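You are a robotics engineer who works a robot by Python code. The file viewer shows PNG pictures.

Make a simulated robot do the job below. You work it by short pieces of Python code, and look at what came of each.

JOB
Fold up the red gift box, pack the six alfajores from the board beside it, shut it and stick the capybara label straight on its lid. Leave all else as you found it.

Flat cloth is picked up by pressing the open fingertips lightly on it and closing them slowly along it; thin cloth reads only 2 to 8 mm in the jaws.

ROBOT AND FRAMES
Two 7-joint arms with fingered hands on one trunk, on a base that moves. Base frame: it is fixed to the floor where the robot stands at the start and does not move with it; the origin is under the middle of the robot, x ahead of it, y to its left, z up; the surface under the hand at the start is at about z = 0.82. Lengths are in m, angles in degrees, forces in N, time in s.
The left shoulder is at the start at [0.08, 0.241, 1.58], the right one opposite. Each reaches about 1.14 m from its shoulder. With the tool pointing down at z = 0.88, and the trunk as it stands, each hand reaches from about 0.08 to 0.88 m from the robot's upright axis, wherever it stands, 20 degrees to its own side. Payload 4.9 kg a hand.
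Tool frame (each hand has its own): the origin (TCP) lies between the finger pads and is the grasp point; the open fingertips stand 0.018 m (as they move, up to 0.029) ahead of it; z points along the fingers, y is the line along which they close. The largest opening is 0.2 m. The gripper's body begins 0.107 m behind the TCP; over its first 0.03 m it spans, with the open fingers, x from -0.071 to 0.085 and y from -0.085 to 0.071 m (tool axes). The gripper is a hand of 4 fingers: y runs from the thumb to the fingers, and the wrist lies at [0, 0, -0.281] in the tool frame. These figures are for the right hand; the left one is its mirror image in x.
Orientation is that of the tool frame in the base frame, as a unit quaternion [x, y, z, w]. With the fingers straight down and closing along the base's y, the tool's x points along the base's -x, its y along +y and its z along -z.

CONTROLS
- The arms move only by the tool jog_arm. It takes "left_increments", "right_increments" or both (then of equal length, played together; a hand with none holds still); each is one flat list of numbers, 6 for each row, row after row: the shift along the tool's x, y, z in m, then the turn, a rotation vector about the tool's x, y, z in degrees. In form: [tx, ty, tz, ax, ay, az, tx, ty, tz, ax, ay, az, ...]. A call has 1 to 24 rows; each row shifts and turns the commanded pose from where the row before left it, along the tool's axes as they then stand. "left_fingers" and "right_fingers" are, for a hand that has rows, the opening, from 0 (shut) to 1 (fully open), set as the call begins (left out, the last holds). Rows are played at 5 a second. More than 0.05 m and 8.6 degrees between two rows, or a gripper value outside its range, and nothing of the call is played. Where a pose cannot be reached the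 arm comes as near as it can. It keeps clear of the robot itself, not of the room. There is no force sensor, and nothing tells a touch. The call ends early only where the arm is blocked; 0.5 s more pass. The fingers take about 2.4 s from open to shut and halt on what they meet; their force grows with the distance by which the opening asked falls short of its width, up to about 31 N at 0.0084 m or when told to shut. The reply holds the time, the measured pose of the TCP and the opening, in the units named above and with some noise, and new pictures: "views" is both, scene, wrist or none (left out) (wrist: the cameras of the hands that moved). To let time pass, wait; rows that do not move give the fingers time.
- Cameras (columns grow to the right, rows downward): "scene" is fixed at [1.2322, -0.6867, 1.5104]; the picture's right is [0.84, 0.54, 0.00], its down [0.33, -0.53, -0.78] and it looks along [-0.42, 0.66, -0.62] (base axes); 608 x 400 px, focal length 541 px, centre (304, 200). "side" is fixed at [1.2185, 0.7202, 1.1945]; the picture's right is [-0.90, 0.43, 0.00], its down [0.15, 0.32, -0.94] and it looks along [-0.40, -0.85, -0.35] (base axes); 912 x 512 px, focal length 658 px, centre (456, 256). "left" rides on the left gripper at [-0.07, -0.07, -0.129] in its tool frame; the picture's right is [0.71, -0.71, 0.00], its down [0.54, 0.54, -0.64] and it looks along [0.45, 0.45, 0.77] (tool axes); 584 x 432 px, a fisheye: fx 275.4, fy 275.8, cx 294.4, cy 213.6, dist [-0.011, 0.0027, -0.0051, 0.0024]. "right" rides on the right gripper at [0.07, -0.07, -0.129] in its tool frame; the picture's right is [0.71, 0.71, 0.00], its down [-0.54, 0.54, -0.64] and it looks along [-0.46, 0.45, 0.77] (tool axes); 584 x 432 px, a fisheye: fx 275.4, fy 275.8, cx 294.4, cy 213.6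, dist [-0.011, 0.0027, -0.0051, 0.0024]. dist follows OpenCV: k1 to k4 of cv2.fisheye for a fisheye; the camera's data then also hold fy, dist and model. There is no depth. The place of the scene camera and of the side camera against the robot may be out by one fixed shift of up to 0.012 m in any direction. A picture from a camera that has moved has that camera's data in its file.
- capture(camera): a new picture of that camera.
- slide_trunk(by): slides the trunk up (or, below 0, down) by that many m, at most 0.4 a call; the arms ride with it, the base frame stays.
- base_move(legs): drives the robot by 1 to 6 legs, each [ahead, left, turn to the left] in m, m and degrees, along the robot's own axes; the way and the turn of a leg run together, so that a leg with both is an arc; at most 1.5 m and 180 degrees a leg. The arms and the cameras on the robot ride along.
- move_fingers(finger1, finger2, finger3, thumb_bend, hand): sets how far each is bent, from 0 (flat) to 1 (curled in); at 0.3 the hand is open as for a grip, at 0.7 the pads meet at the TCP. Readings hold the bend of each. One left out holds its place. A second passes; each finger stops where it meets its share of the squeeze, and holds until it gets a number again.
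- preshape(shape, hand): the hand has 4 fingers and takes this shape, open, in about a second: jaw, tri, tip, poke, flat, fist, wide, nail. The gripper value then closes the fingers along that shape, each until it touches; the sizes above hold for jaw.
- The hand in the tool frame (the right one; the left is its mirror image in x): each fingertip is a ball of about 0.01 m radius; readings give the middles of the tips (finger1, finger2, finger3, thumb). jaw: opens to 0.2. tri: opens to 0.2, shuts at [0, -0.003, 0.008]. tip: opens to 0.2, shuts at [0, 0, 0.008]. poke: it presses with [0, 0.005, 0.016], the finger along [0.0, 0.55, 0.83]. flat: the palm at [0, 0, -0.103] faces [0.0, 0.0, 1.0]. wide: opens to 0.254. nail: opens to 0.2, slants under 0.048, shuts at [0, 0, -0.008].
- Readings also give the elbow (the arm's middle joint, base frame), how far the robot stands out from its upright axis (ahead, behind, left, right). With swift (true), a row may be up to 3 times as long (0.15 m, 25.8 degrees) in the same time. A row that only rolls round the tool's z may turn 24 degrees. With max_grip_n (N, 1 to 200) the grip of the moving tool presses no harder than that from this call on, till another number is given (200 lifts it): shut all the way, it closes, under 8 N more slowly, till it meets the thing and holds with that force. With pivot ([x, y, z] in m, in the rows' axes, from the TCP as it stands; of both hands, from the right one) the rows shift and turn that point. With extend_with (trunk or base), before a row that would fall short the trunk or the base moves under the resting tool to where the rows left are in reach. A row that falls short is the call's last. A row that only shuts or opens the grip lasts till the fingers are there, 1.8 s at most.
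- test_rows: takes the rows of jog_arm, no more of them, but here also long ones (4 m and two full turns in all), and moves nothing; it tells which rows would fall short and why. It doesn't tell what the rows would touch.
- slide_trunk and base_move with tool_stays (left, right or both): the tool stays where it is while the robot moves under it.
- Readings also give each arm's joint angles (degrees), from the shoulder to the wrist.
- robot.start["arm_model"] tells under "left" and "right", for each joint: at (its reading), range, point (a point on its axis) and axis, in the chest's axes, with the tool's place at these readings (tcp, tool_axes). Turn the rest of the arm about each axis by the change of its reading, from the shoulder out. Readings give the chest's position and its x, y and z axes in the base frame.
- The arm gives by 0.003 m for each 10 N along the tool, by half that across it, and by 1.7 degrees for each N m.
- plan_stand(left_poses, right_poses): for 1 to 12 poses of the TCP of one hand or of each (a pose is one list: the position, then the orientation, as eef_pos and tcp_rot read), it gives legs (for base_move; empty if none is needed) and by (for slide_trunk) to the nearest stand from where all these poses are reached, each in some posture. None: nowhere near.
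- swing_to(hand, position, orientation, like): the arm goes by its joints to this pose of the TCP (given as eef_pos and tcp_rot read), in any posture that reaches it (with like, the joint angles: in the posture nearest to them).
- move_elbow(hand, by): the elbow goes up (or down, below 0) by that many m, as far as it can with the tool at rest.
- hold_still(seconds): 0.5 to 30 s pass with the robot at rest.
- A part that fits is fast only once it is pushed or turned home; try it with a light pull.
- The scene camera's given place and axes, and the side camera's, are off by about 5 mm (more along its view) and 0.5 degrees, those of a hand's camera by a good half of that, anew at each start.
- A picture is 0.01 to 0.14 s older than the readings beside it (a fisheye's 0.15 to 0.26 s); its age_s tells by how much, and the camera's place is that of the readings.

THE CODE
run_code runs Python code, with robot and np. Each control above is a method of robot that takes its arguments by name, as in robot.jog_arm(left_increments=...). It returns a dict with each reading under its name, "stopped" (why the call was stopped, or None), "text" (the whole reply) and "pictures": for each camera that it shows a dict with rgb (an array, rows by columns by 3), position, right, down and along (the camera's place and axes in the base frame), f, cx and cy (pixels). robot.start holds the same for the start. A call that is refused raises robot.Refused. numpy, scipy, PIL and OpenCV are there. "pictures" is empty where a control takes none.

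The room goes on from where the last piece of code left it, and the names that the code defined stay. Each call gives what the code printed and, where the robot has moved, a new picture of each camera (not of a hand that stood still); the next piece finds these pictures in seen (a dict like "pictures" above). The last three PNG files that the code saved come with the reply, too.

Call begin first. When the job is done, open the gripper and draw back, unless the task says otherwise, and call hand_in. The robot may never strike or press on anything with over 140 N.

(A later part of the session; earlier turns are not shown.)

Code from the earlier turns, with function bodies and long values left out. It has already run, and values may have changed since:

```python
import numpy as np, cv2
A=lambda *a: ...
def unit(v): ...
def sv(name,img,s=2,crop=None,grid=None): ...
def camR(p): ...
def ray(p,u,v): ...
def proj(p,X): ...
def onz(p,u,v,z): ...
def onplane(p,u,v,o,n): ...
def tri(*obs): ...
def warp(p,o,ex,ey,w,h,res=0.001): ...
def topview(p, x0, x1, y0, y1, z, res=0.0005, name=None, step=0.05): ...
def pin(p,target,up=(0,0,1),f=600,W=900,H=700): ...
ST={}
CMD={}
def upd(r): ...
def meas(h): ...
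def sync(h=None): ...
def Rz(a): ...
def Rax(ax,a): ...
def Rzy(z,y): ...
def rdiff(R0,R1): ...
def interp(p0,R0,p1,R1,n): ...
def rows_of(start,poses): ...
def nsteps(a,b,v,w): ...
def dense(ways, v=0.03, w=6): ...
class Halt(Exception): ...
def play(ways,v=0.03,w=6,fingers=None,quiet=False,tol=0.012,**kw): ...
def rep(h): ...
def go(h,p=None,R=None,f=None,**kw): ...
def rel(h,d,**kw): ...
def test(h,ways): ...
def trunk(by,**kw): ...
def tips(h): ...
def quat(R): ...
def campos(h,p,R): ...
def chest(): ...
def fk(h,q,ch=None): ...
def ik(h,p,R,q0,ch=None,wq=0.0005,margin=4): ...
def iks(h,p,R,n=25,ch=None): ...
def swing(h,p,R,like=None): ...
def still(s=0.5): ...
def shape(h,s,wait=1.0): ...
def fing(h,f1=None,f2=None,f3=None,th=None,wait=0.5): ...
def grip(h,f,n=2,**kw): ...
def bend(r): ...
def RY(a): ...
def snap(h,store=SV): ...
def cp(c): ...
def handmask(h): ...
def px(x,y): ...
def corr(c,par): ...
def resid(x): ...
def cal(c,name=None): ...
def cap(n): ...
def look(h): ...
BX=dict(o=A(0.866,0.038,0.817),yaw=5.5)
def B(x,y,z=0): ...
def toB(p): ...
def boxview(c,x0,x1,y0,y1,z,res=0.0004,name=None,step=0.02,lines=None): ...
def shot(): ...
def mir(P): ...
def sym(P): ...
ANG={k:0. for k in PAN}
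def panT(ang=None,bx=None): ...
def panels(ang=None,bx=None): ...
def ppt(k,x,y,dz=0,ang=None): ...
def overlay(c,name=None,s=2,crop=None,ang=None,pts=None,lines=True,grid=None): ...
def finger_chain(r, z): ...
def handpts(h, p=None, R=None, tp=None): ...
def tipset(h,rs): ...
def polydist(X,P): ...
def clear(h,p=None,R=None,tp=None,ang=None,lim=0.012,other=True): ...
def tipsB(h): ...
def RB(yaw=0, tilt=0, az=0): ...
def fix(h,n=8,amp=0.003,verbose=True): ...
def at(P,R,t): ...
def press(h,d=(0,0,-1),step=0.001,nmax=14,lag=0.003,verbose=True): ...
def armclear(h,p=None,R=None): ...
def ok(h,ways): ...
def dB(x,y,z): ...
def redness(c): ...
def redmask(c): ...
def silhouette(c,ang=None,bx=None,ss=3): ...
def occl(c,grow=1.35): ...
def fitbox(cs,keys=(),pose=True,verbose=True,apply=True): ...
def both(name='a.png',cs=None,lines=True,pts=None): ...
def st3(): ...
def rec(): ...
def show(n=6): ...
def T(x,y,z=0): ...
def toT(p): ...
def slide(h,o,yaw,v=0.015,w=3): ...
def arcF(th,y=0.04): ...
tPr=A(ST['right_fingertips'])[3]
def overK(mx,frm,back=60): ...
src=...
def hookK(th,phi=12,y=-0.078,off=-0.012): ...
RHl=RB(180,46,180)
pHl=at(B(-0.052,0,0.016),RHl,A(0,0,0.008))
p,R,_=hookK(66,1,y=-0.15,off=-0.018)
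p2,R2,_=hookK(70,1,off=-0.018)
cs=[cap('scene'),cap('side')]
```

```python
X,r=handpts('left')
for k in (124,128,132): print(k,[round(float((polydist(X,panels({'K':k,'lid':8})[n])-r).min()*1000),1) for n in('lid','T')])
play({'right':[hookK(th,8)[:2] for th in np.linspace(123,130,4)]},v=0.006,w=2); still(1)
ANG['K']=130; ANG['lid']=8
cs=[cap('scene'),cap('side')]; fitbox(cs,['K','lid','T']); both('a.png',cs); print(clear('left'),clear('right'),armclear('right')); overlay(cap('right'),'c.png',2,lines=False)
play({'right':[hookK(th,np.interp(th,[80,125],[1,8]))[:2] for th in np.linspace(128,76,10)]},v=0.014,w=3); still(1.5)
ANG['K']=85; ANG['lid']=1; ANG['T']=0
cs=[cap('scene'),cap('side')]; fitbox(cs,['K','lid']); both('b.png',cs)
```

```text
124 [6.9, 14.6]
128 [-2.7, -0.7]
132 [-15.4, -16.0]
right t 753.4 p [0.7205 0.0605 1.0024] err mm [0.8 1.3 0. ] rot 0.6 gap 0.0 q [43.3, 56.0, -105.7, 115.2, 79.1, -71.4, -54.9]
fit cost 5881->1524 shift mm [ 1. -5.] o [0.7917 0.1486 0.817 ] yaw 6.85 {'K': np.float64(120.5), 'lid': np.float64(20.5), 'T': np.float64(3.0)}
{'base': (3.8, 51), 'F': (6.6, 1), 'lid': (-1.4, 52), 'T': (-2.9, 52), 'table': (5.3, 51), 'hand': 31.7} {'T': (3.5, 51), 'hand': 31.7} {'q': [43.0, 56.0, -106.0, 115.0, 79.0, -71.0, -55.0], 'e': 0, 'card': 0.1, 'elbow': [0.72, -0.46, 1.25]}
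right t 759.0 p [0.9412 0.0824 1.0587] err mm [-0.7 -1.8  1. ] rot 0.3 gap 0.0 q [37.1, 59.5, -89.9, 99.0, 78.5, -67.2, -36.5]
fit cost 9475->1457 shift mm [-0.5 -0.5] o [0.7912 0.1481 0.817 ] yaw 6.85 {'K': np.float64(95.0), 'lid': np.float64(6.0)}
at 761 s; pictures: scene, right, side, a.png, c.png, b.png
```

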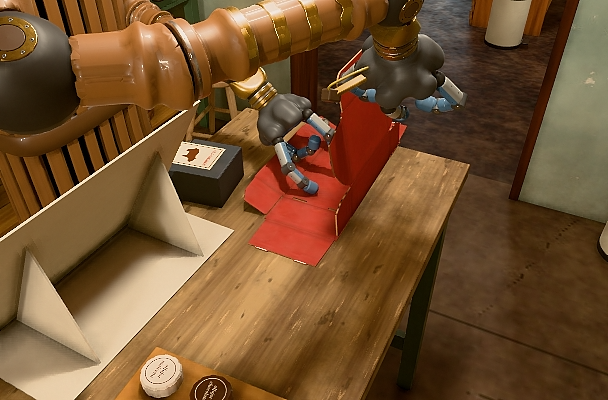

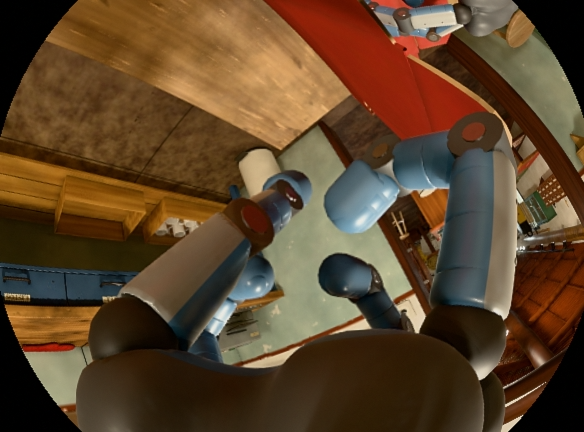

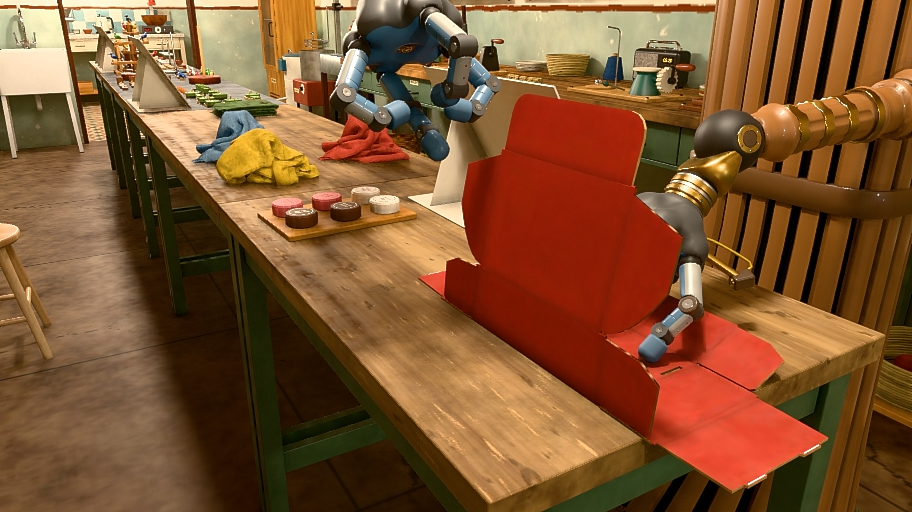

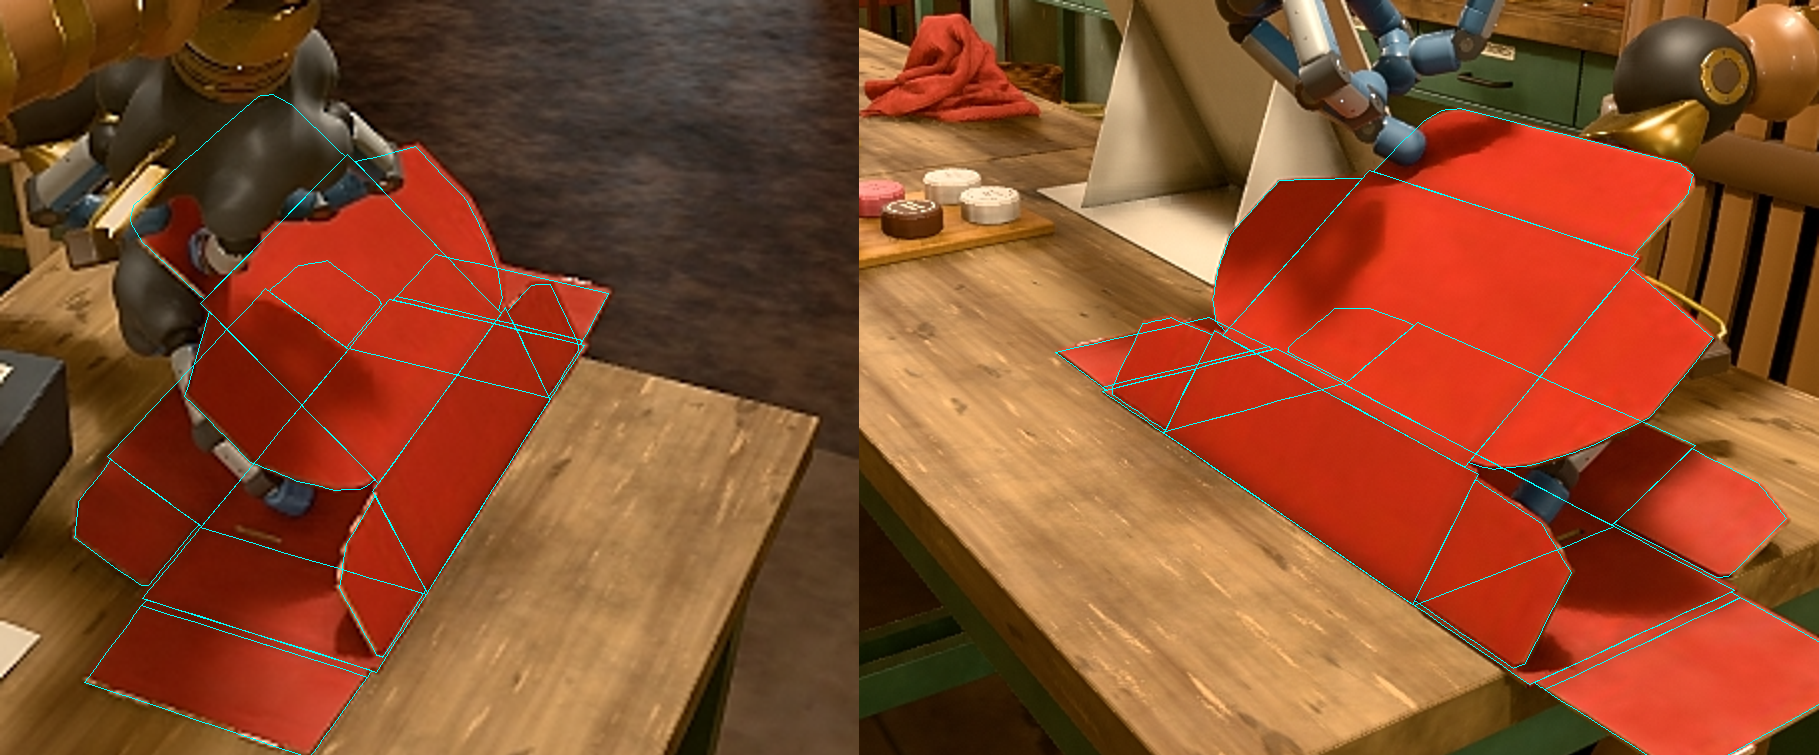

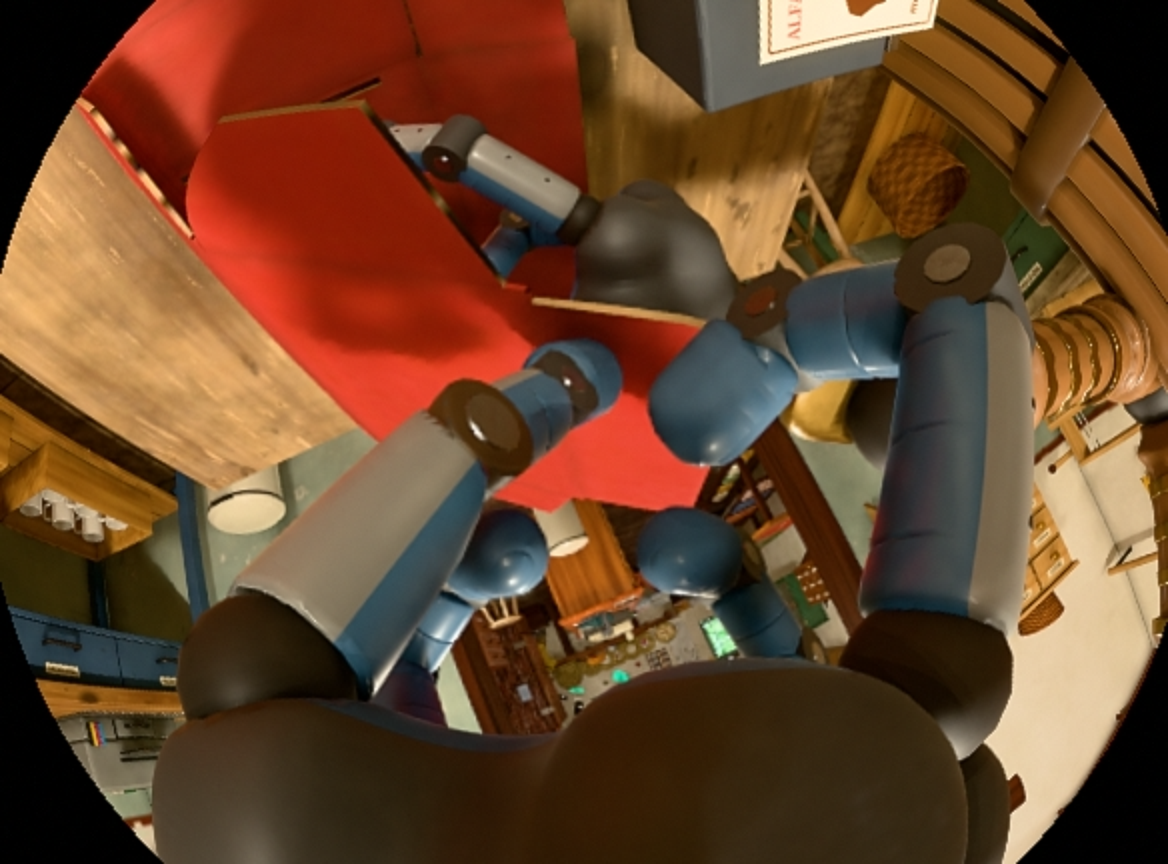

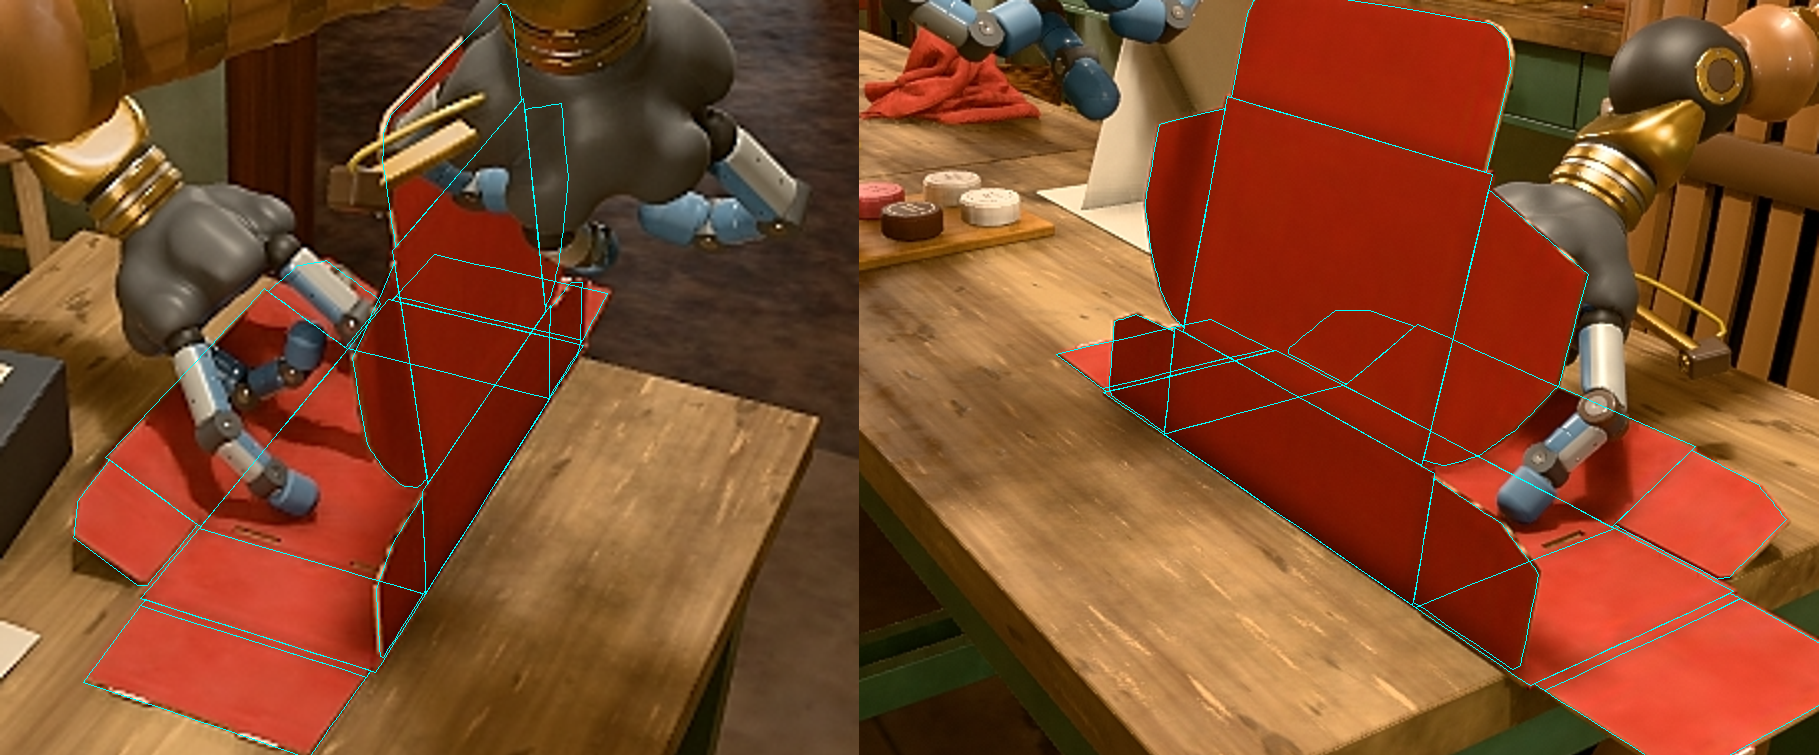

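```python
def pushK(th,phi,y=-0.078,off=0.0125):
    R=RB(0,40,-90); ang={'K':th,'lid':phi}
    return at(ppt('T',0.33,y,off,ang=ang),R,tPr),R,ang
p,R,a=pushK(95,6,-0.16,0.025); print(clear('right',p,R),clear('right',*pushK(95,6,off=0.02)[:2]))
rel('right',dB(0,-0.09,0.02)); go('right',p,R,v=0.02)
go('right',*pushK(95,6,off=0.02)[:2],v=0.015)
def backK(th,phi):
    play({'right':[pushK(ANG['K']+(th-ANG['K'])*s,ANG['lid']+(phi-ANG['lid'])*s)[:2] for s in (0,0.5,1)]},v=0.008,w=3,quiet=True); still()
    k0,l0=ANG['K'],ANG['lid']; ANG['K']=th; ANG['lid']=phi
    cs=[cap('scene'),cap('side')]; fitbox(cs,['K','lid'])
    go('right',*pushK(k0,l0,off=0.02)[:2],v=0.01,quiet=True); still(1)
    cs=[cap('scene'),cap('side')]; fitbox(cs,['K','lid']); both('a.png',cs)
backK(86,3)
```

```text
{} {'T': (7.2, 48)}
right t 762.1 p [ 0.9526 -0.0059  1.0798] err mm [-0.1 -0.7  2.1] rot 0.3 gap 0.0 q [47.2, 60.5, -89.8, 102.8, 82.6, -71.2, -42.6]
right t 764.1 p [ 0.8193 -0.014   1.0736] err mm [-1.   0.3  1.6] rot 0.4 gap 0.0 q [64.9, 53.1, -101.8, 123.1, 75.0, -67.0, -35.0]
right t 765.7 p [0.8124 0.0699 1.0732] err mm [-3.   2.2  0.2] rot 0.2 gap 0.0 q [52.8, 50.2, -98.4, 120.7, 68.4, -66.8, -26.4]
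fit cost 2081->1775 shift mm [0. 0.] o [0.7912 0.1481 0.817 ] yaw 6.85 {'K': np.float64(84.5), 'lid': np.float64(4.5)}
fit cost 5045->1588 shift mm [0. 0.] o [0.7912 0.1481 0.817 ] yaw 6.70 {'K': np.float64(88.5), 'lid': np.float64(4.5)}
at 771 s; pictures: scene, right, side, a.png
```

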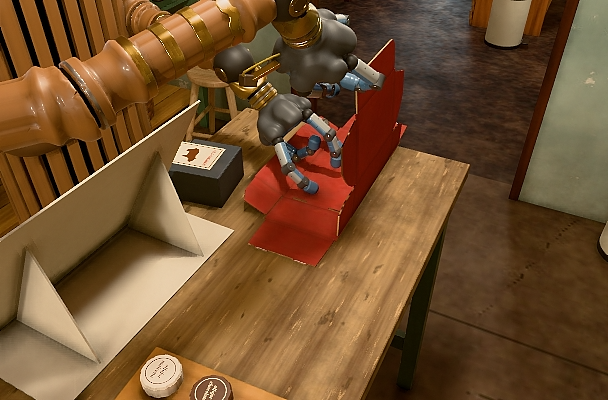

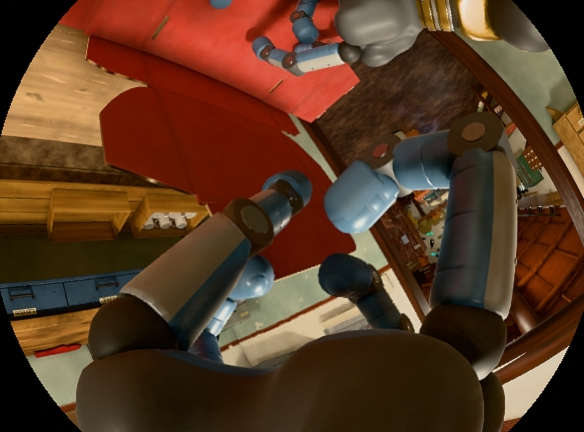

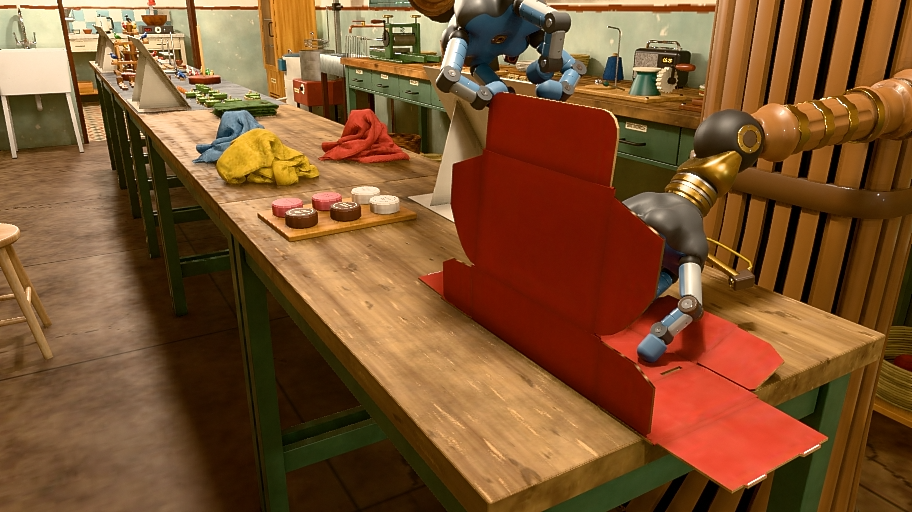

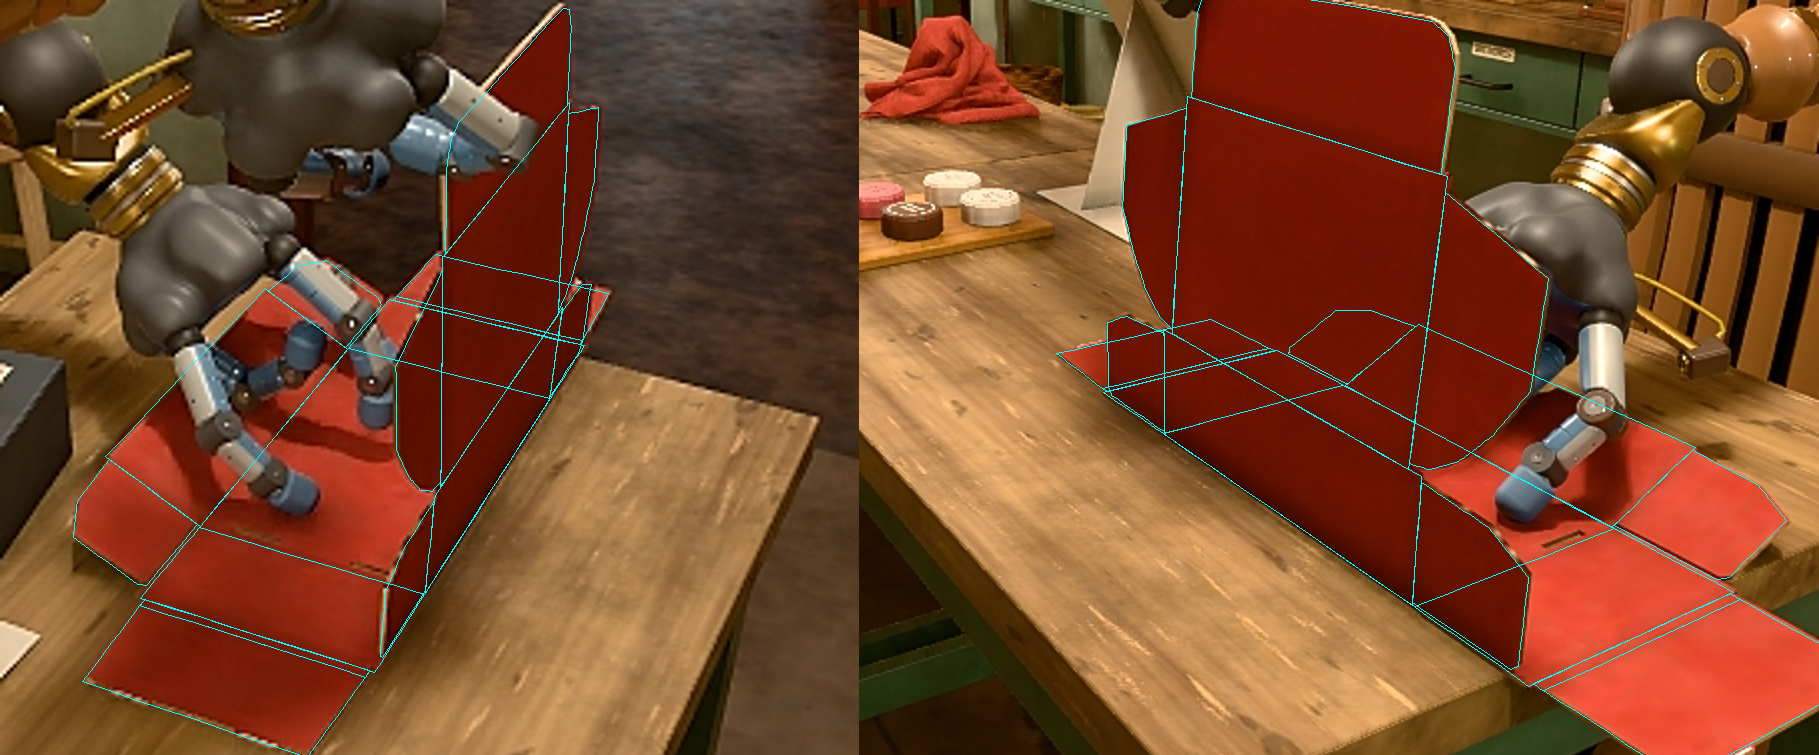

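```python
rel('right',dB(0,-0.10,0.03),v=0.02)
rel('left',dB(0,0,0.03),v=0.005); rel('left',dB(-0.04,0.02,0.10),v=0.02)
go('left',B(-0.17,0.17,0.16),RB(225,35,140))
trunk(0.12)
go('right',B(-0.02,-0.22,0.3),RB(0))
shape('left','poke',0); shape('right','jaw',1.0)
fing('right',f2=bend(0.085),th=bend(0.085),f3=0.63,wait=1.0); fing('right',f1=1.0,wait=2.0); print(ST['right_fingertips'],ST['left_fingertips'])
cs=[cap('scene'),cap('side')]; fitbox(cs,['K','lid','F']); both('a.png',cs); print(toT(BX['o']))
tP=A(ST['left_fingertips'])[3]
RH=RB(0,2,0); pH=at(B(0.004,-0.012,0.016),RH,A(0,0,0.008))
print(clear('right',pH,RH,ang={'F':116},other=False),armclear('right',pH,RH))
def arcF(th,y=0.085):
    R=RB(235,np.interp(th,[25,90],[33,46]),145)
    return at(ppt('F',-0.0745-(0.063-0.007*np.radians(th-25)),y,-0.0125,ang={'F':th}),R,tP),R
for th in (26,60,90,118):
    p,R=arcF(th); print(th,clear('left',p,R,ang={'F':th},other=handpts('right',pH,RH)),armclear('left',p,R))
```

```text
right t 772.8 p [ 0.8253 -0.0301  1.0999] err mm [-1.7  1.6 -3.1] rot 0.3 gap 0.0 q [65.7, 55.0, -99.1, 124.4, 78.2, -68.8, -35.1]
left t 774.5 p [0.7559 0.1477 0.8671] err mm [ 0.9 -1.1  2.5] rot 0.2 gap 0.0959 q [2.3, -35.1, -16.6, 121.4, -24.2, -43.3, -69.4]
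left t 776.1 p [0.7134 0.1632 0.9664] err mm [ 0.5 -0.8  1.8] rot 0.2 gap 0.0958 q [-0.6, -41.9, -15.1, 138.2, -21.8, -52.5, -73.9]
left t 778.6 p [0.6019 0.2971 0.9782] err mm [-0.6 -0.   1.2] rot 0.3 gap 0.0958 q [7.8, -39.2, 26.1, 141.8, 47.7, -87.6, -64.4]
trunk [-0.648, 0.192] None
right t 782.5 p [ 0.7962 -0.0718  1.1201] err mm [-0.8  0.9  3.1] rot 0.5 gap 0.0 q [44.7, 63.1, -107.9, 123.3, 57.5, -91.2, -8.3]
[[-0.0252, 0.0006, -0.0492], [-0.0005, 0.0847, 0.0078], [-0.0273, 0.0002, 0.0079], [0.0007, -0.0851, 0.0086]] [[-0.0342, 0.0001, -0.0378], [0.0002, 0.0337, -0.0388], [0.0336, -0.0003, -0.0381], [0.0002, -0.0006, 0.0088]]
fit cost 2105->2042 shift mm [0. 0.] o [0.7912 0.1481 0.817 ] yaw 6.70 {'K': np.float64(88.0), 'lid': np.float64(5.25), 'F': np.float64(28.5)}
[-0.0694  0.1168  0.    ]
{'base': (3.1, 38), 'F': (6.2, 5), 'K': (-4.0, 31), 'R': (11.8, 51), 'lid': (-7.8, 56), 'T': (-0.2, 63), 'table': (4.6, 38)} {'q': [5.0, 46.0, -103.0, 68.0, 53.0, -66.0, -15.0], 'e': np.float64(0.0), 'card': 0.11, 'elbow': [0.73, -0.22, 1.32]}
26 {'F': (2.0, 50), 'FL': (11.5, 35), 'table': (7.3, 51)} {'q': [11.0, -35.0, 4.0, 107.0, 33.0, -54.0, -64.0], 'e': np.float64(0.0), 'card': 0.362, 'elbow': [0.15, 0.15, 1.24]}
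60 {'F': (2.1, 51), 'FL': (5.3, 35), 'hand': 44.3} {'q': [11.0, -35.0, 6.0, 108.0, 42.0, -53.0, -69.0], 'e': np.float64(0.0), 'card': 0.378, 'elbow': [0.15, 0.15, 1.24]}
90 {'F': (2.1, 51), 'FL': (4.3, 35), 'hand': 35.3} {'q': [11.0, -33.0, 8.0, 106.0, 51.0, -52.0, -75.0], 'e': np.float64(0.0), 'card': 0.385, 'elbow': [0.16, 0.16, 1.23]}
118 {'F': (2.1, 51), 'FL': (10.7, 35), 'hand': 21.0} {'q': [10.0, -30.0, 8.0, 104.0, 49.0, -52.0, -73.0], 'e': np.float64(0.0), 'card': 0.38, 'elbow': [0.18, 0.17, 1.22]}
at 792 s; pictures: scene, right, left, side, a.png
```

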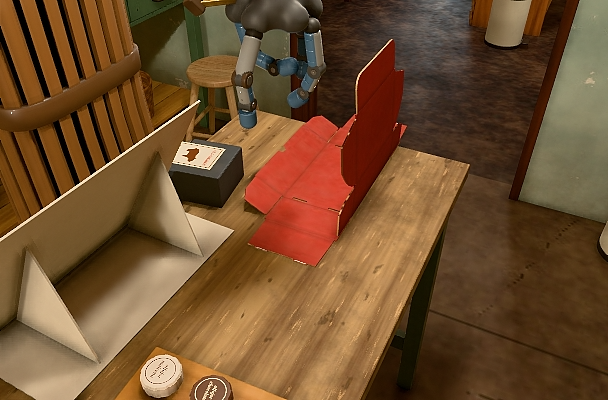

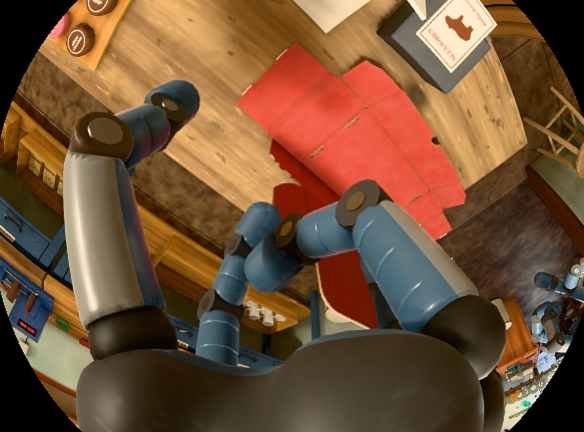

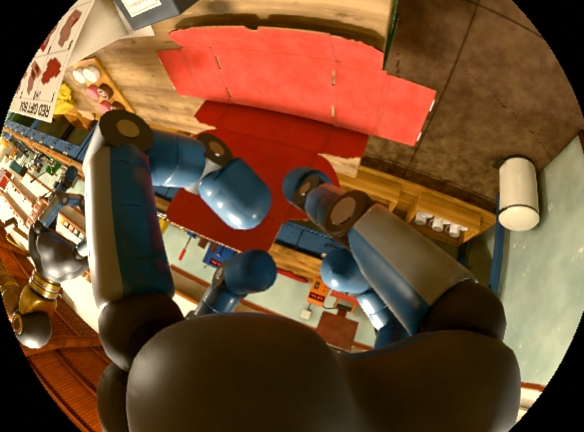

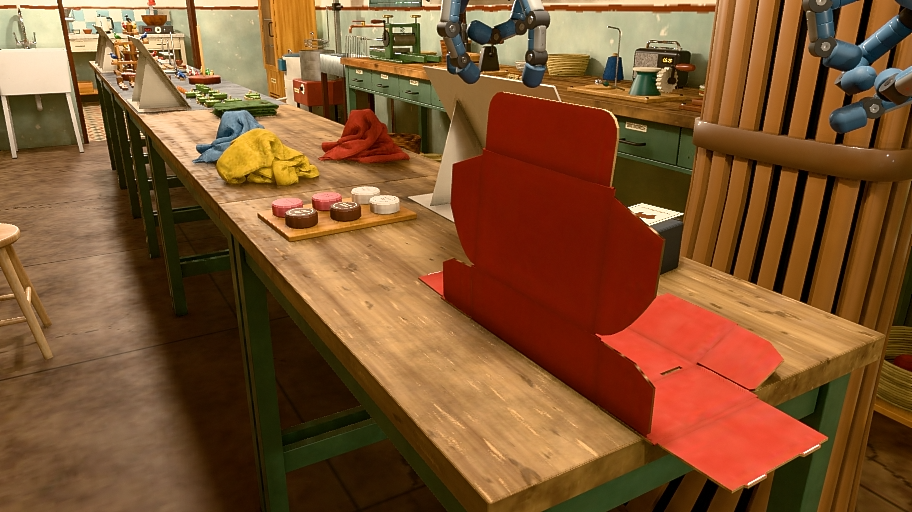

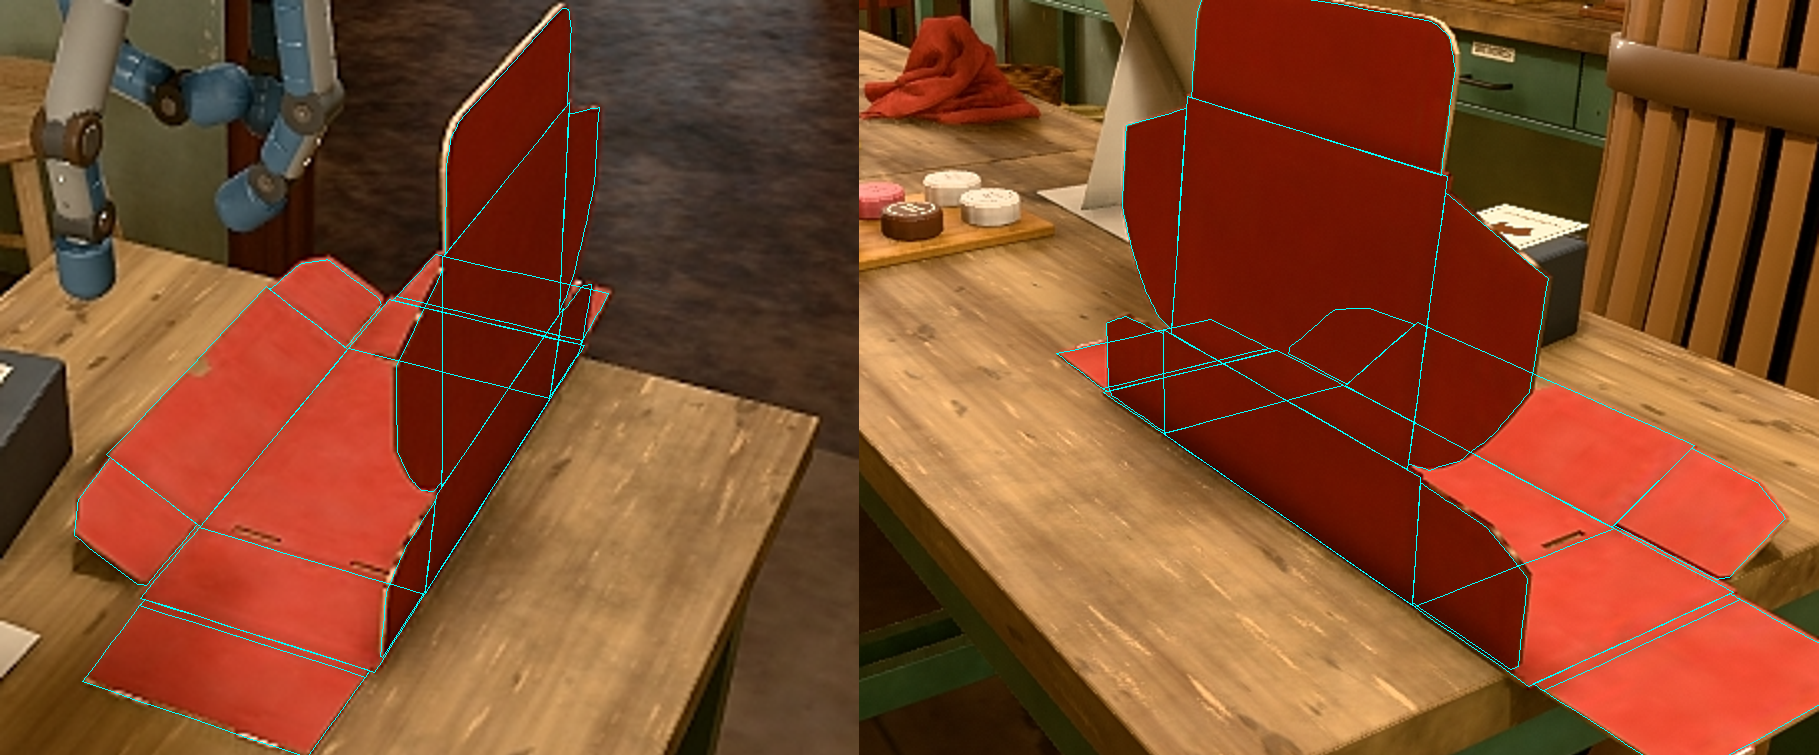

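```python
fing('right',f3=0.655,wait=1.0); print(ST['right_fingertips'])
tH=A(0,0,0.008); RH=RB(0,0.5,0); RH0=RB(0,5,180); PH=B(-0.001,-0.012,0.016)
print(clear('right',at(PH,RH,tH),RH,ang={'F':116},other=False),clear('right',at(PH,RH0,tH),RH0,other=False))
go('right',at(PH+dB(-0.03,-0.04,0.15),RH0,tH),RH0)
p,R=arcF(22); go('left',p+dB(-0.045,0.02,0.06),R)
fix(['left','right'],8)
play({'right':[(at(PH+dB(-0.006,0,0.07),RH0,tH),RH0),(at(PH+dB(0,0,0.006),RH0,tH),RH0)]},v=0.015)
go('right',at(PH+dB(0,0,0.001),RH,tH),RH,v=0.003,w=2)
press('right',lag=0.006,step=0.0015)
play({'left':[(p+dB(-0.035,0.01,0.001),R),(p+dB(0,0,0.001),R)]},v=0.012)
play({'left':[arcF(th) for th in np.linspace(26,90,12)]},v=0.008,w=3); still()
ANG['F']=88
cs=[cap('scene'),cap('side')]; fitbox(cs,['K','lid','F']); both('a.png',cs); print(clear('left'),clear('right'))
```

```text
[[-0.0259, 0.0, -0.0567], [-0.0005, 0.0847, 0.0078], [-0.0221, 0.0004, 0.0079], [0.0007, -0.0851, 0.0086]]
{'base': (3.4, 51), 'F': (2.5, 5), 'K': (6.8, 31), 'R': (11.8, 51), 'lid': (0.6, 56), 'T': (11.7, 63), 'table': (4.9, 51)} {'base': (3.4, 51), 'R': (11.8, 51), 'table': (4.9, 51)}
right t 796.3 p [0.7644 0.0942 0.9894] err mm [-1.4  1.4 -1.6] rot 0.3 gap 0.095 q [21.0, 51.1, -108.6, 102.8, 42.9, -84.2, 0.2]
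left t 799.0 p [0.5931 0.2329 0.8996] err mm [-0.3 -0.   1.2] rot 0.4 gap 0.0 q [8.9, -43.2, 9.0, 118.5, 36.8, -57.3, -64.1]
fix left [0.4 0.6 0.1] [ 0.01 -0.03 -0.08] sd [0.9 0.7 0.8] [0.09 0.16 0.15]
fix right [-0.3 -0.2 -1.1] [-0.08 -0.    0.08] sd [0.4 0.8 0.8] [0.11 0.13 0.2 ]
right t 811.5 p [0.7904 0.1349 0.8489] err mm [-0.5 -1.1  1.9] rot 0.2 gap 0.095 q [8.6, 44.2, -105.4, 75.7, 40.7, -68.5, -6.8]
right t 812.3 p [0.7911 0.1355 0.8436] err mm [-0.6 -0.6  1.6] rot 0.3 gap 0.095 q [7.1, 44.2, -102.4, 71.3, 47.6, -68.2, -12.9]
right lags [2.5 2.6 4.2 6.5] tips [[29.0, -15.5, 82.3], [-0.1, 71.4, 18.4], [21.0, -13.9, 18.6], [3.2, -98.8, 17.7]]
left t 819.5 p [0.6404 0.2186 0.8373] err mm [-0.   0.3 -2.1] rot 0.3 gap 0.0 q [8.8, -35.3, 5.1, 107.1, 33.5, -52.7, -62.6]
left t 822.4 p [0.6903 0.2259 0.8779] err mm [ 0.7  0.9 -2.2] rot 0.2 gap 0.0 q [6.5, -33.6, 9.5, 106.1, 51.7, -49.9, -73.7]
fit cost 4527->1479 shift mm [3.5 2. ] o [0.7947 0.1501 0.817 ] yaw 5.20 {'K': np.float64(87.5), 'lid': np.float64(5.0), 'F': np.float64(80.0)}
{'F': (-2.6, 51), 'FL': (2.3, 35), 'hand': 31.0} {'base': (5.3, 38), 'K': (9.2, 31), 'lid': (3.7, 56), 'table': (6.8, 38), 'hand': 31.0}
at 823 s; pictures: scene, right, left, side, a.png
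```

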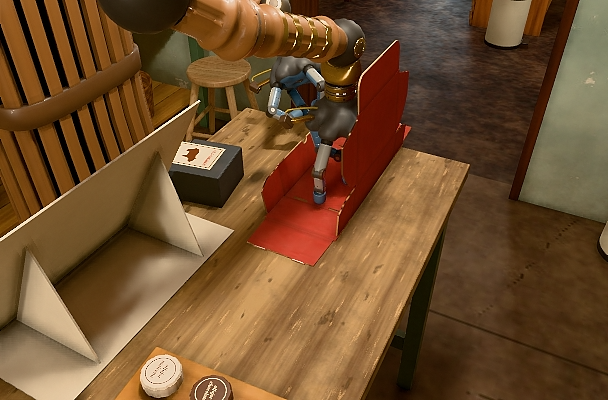

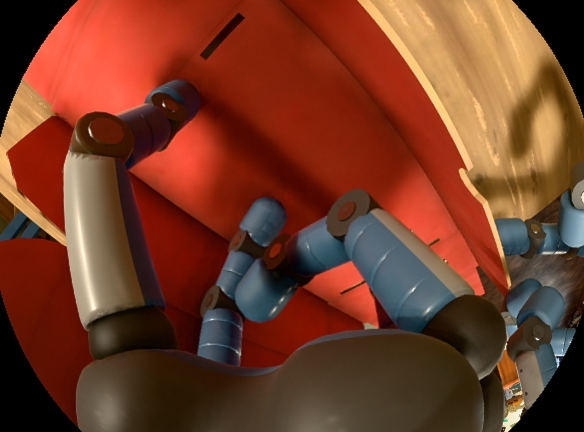

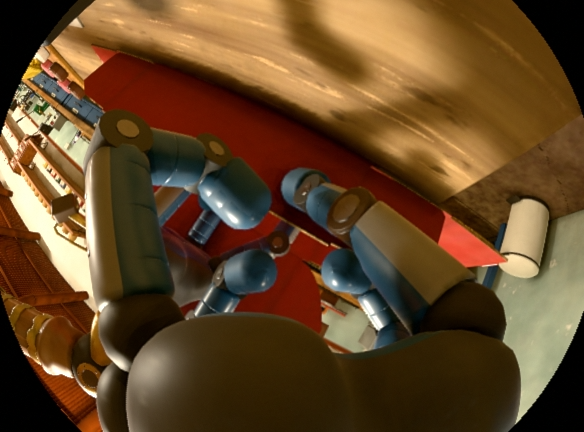

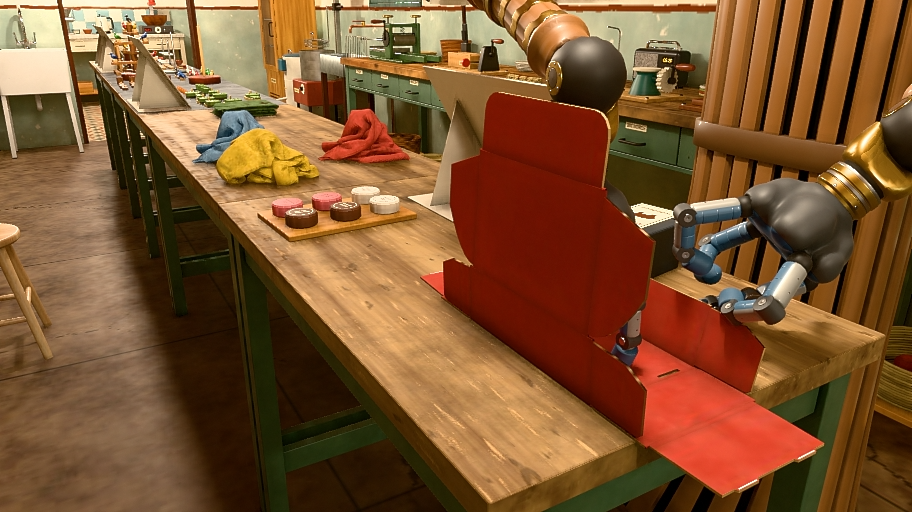

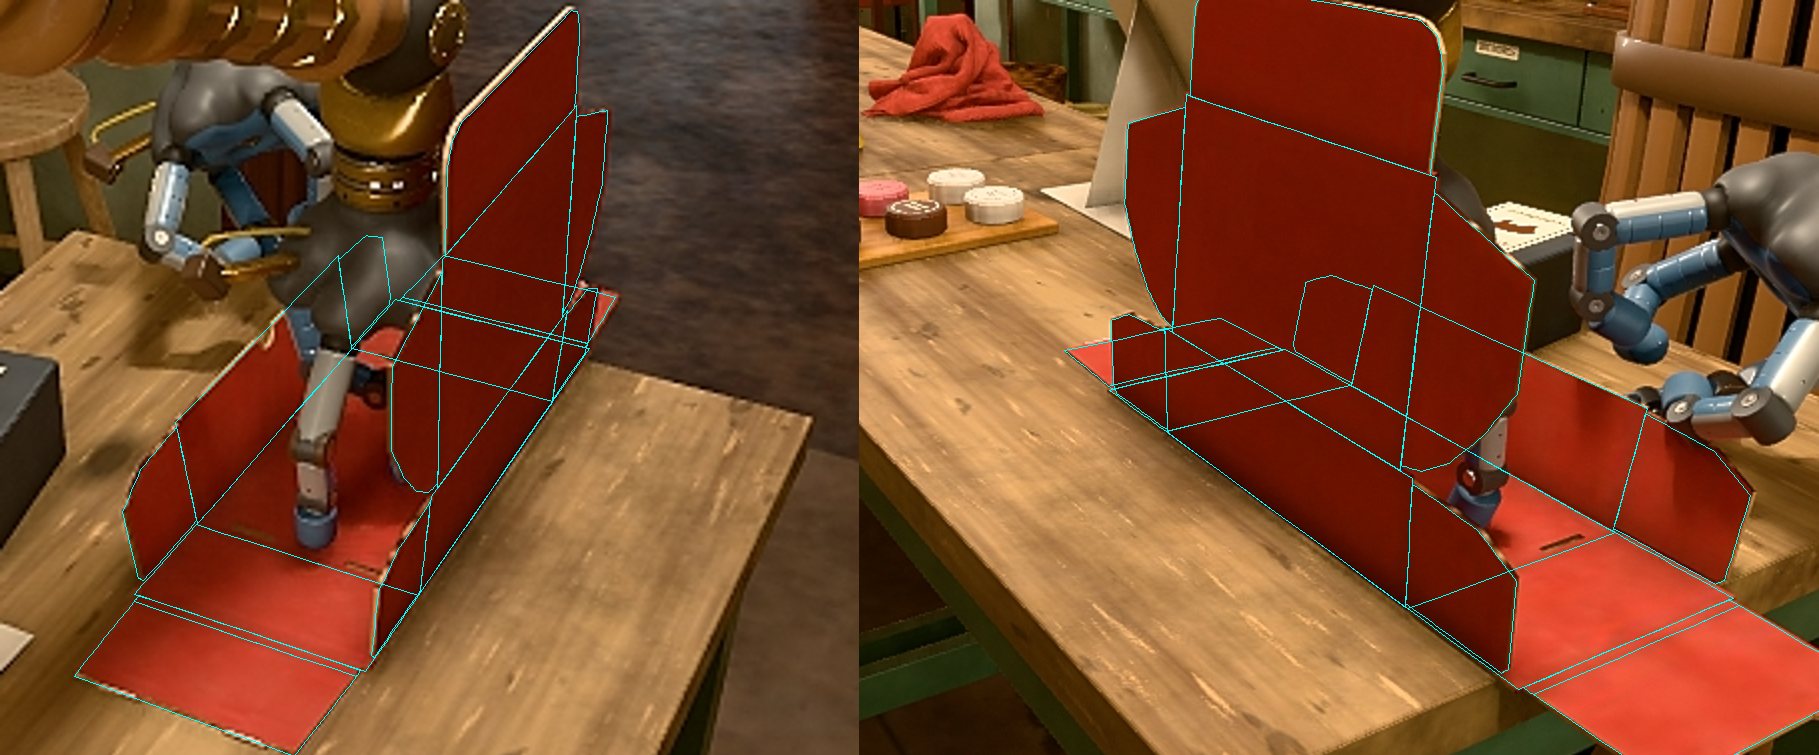

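```python
import time
import os
print(sorted(os.listdir('/workdir/runs'))[-8:])
import re,glob
fs=sorted(glob.glob('/workdir/runs/*'))
src={}
for f in fs:
    if os.path.isfile(f):
        t=open(f,errors='ignore').read()
        for m in re.finditer(r'^def (\w+)\(.*\n(?:[ \t]+.*\n?)*',t,flags=re.M): src[m.group(1)]=m.group(0)
print(list(src))
cs=both('a.png')
print(ST)
```

```text
['start0']
[]
{'stopped': None, 'time': 822.9, 'left_eef_pos': [0.6906, 0.2259, 0.8779], 'left_tcp_rot': [0.79, 0.473, 0.199, 0.336], 'left_finger_gap': 0.0, 'left_shape': 'poke', 'left_bend': [0.75, 0.75, 0.75, 0.81], 'left_fingertips': [[-0.0342, 0.0001, -0.0378], [0.0002, 0.0337, -0.0388], [0.035, 0.0003, -0.0383], [0.0002, -0.0006, 0.0088]], 'left_joint angles': [6.5, -33.6, 9.5, 106.1, 51.8, -49.9, -73.7], 'left_elbow': [0.1583, 0.1751, 1.2322], 'right_eef_pos': [0.7953, 0.1366, 0.8427], 'right_tcp_rot': [-0.059, 0.998, 0.002, 0.003], 'right_finger_gap': 0.0952, 'right_shape': 'fingers', 'right_bend': [1.0, 0.4, 0.65, 0.41], 'right_fingertips': [[-0.0259, 0.0, -0.0567], [0.0002, 0.0849, 0.0085], [-0.0214, 0.0001, 0.0085], [0.0003, -0.0849, 0.0077]], 'right_joint angles': [7.1, 44.3, -102.4, 71.3, 46.9, -67.9, -12.8], 'right_elbow': [0.7194, -0.2337, 1.3058], 'trunk travel left (down, up)': [-0.648, 0.192], 'robot x, y, heading': [0.3143, -0.0383, 5.6], 'stands out': [0.573, 0.3, 0.4, 0.327], 'chest position': [0.3126, -0.0327, 1.6295], 'chest axes': [[0.995, 0.0995, -0.0016], [-0.0995, 0.995, -0.0009], [0.0015, 0.001, 1.0]], 'arm_model': {'left': {'at': [-5.76, 27.02, 12.55, 89.55, -6.25, -115.65, 81.8], 'range': [[-107.0, 107.0], [-66.0, 124.0], [-147.0, 147.0], [2.0, 147.0], [-164.0, 164.0], [-115.0, 115.0], [-172.0, 172.0]], 'point': [[0.0718, 0.2415, 0.1107], [0.0723, 0.2415, 0.0004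], [0.1335, 0.2353, -0.1188], [0.313, 0.2263, -0.3785], [0.449, 0.2414, -0.3572], [0.6983, 0.2775, -0.2335], [0.699, 0.2774, -0.3035]], 'axis': [[-0.0049, 0.0004, 1.0], [-0.1004, -0.9949, -0.0001], [-0.4563, 0.0459, 0.8887], [0.0941, -0.9906, 0.0995], [-0.8884, -0.1286, -0.4406], [0.1424, -0.9898, 0.0017], [-0.0087, 0.0005, 1.0]], 'slides': [False, False, False, False, False, False, False], 'tcp': [0.7008, 0.2773, -0.5142], 'tool_axes': [[-1.0, 0.0001, -0.0087], [0.0001, 1.0, -0.0005], [0.0087, -0.0005, -1.0]]}, 'right': {'at': [30.72, 40.19, -47.88, 90.24, 32.01, -115.65, -65.27], 'range': [[-107.0, 107.0], [-66.0, 124.0], [-147.0, 147.0], [2.0, 147.0], [-164.0, 164.0], [-115.0, 115.0], [-172.0, 172.0]], 'point': [[0.0718, -0.2403, 0.1109], [0.0723, -0.2404, 0.0006], [0.1472, -0.2846, -0.1015], [0.3559, -0.3724, -0.3217], [0.4868, -0.3361, -0.295], [0.7156, -0.2302, -0.1715], [0.7162, -0.2302, -0.2415]], 'axis': [[0.0049, -0.0004, -1.0], [-0.5108, -0.8597, -0.0022], [0.5585, -0.3299, -0.7611], [0.1421, -0.8659, 0.4797], [0.8149, 0.3774, 0.4398], [0.4184, -0.9083, 0.0042], [0.0087, -0.0006, -1.0]], 'slides': [False, False, False, False, False, False, False], 'tcp': [0.718, -0.2303, -0.4522], 'tool_axes': [[-1.0, 0.0, -0.0087], [0.0, 1.0, -0.0006], [0.0087, -0.0006, -1.0]]}}, "right joints allow a turn about the tool's z of": [210.0, -170.0], 'taken': '', "left joints allow a turn about the tool's z of": [280.0, -10.0], 'right hand out of reach, approached as far as the arm can': 'row 4 (row 4: the arm is stretched; short by 0.024 m and 0.0 degrees)', 'left hand out of reach, approached as far as the arm can': 'row 2 (row 2: joint 3 at its end (1 is at the shoulder); short by 0.014 m and 0.0 degrees)'}
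at 823 s; pictures: a.png
```

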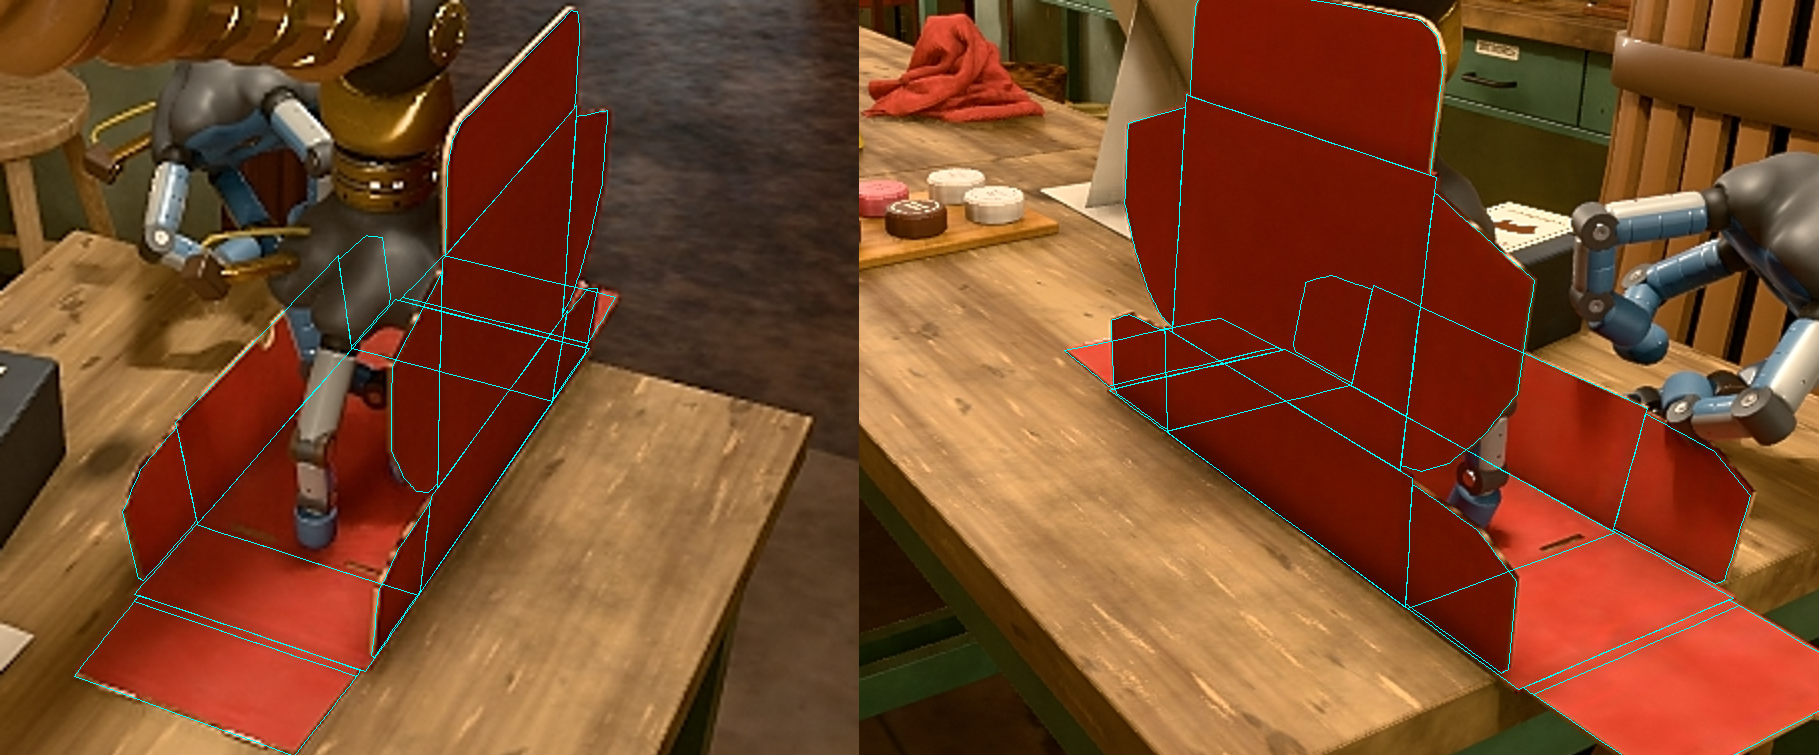

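```python
print(BX,ANG)
print(tipsB('left').round(1)); print(tipsB('right').round(1))
for th in [80,90,100,110,116,120]:
    p,R=arcF(th); print(th,(toB(p+R@tP)*1000).round(1),clear('left',p,R,ang={'F':th}), clear('right',ang={'F':th},other=False).get('F'))
print((toB(CMD['left'][0]+CMD['left'][1]@tP)*1000).round(1))
```

```text
{'o': array([0.7947, 0.1501, 0.817 ]), 'yaw': np.float64(5.199999999999999)} {'base': 0.0, 'F': np.float64(80.0), 'K': np.float64(87.5), 'FL': 0.0, 'FR': 0.0, 'KL': 0.0, 'KR': 0.0, 'L': 0.0, 'R': 0.0, 'Lr': 0.0, 'Rr': 0.0, 'Li': 0.0, 'Ri': 0.0, 'lid': np.float64(5.0), 'DL': 0.0, 'DR': 0.0, 'T': 0}
[[-138.2   71.4   87.4]
 [-100.3   87.7  112.1]
 [-100.2  129.3   87.6]
 [ -91.8   81.8   54.4]]
[[ 24.9 -13.   82.6]
 [ -3.1  71.4  17.5]
 [ 20.8 -12.8  17.3]
 [  1.5 -98.4  17.7]]
80 [-96.6  85.   54.8] {'F': (2.1, 51), 'FL': (3.9, 35), 'hand': 32.7} None
90 [-87.   85.   56.6] {'F': (2.1, 51), 'FL': (4.3, 35), 'hand': 30.9} None
100 [-77.5  85.   56.7] {'F': (2.1, 51), 'FL': (6.0, 35), 'hand': 26.3} None
110 [-68.3  85.   55.2] {'F': (2.1, 51), 'FL': (8.3, 35), 'hand': 22.6} (8.7, 5)
116 [-63.   85.   53.6] {'F': (2.1, 51), 'FL': (9.9, 35), 'hand': 20.9} (2.6, 5)
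120 [-59.6  85.   52.3] {'F': (2.1, 51), 'FL': (11.0, 35), 'hand': 20.1} (-0.1, 5)
[-92.9  81.   56.6]
at 823 s; pictures: none, as the robot has not moved
```

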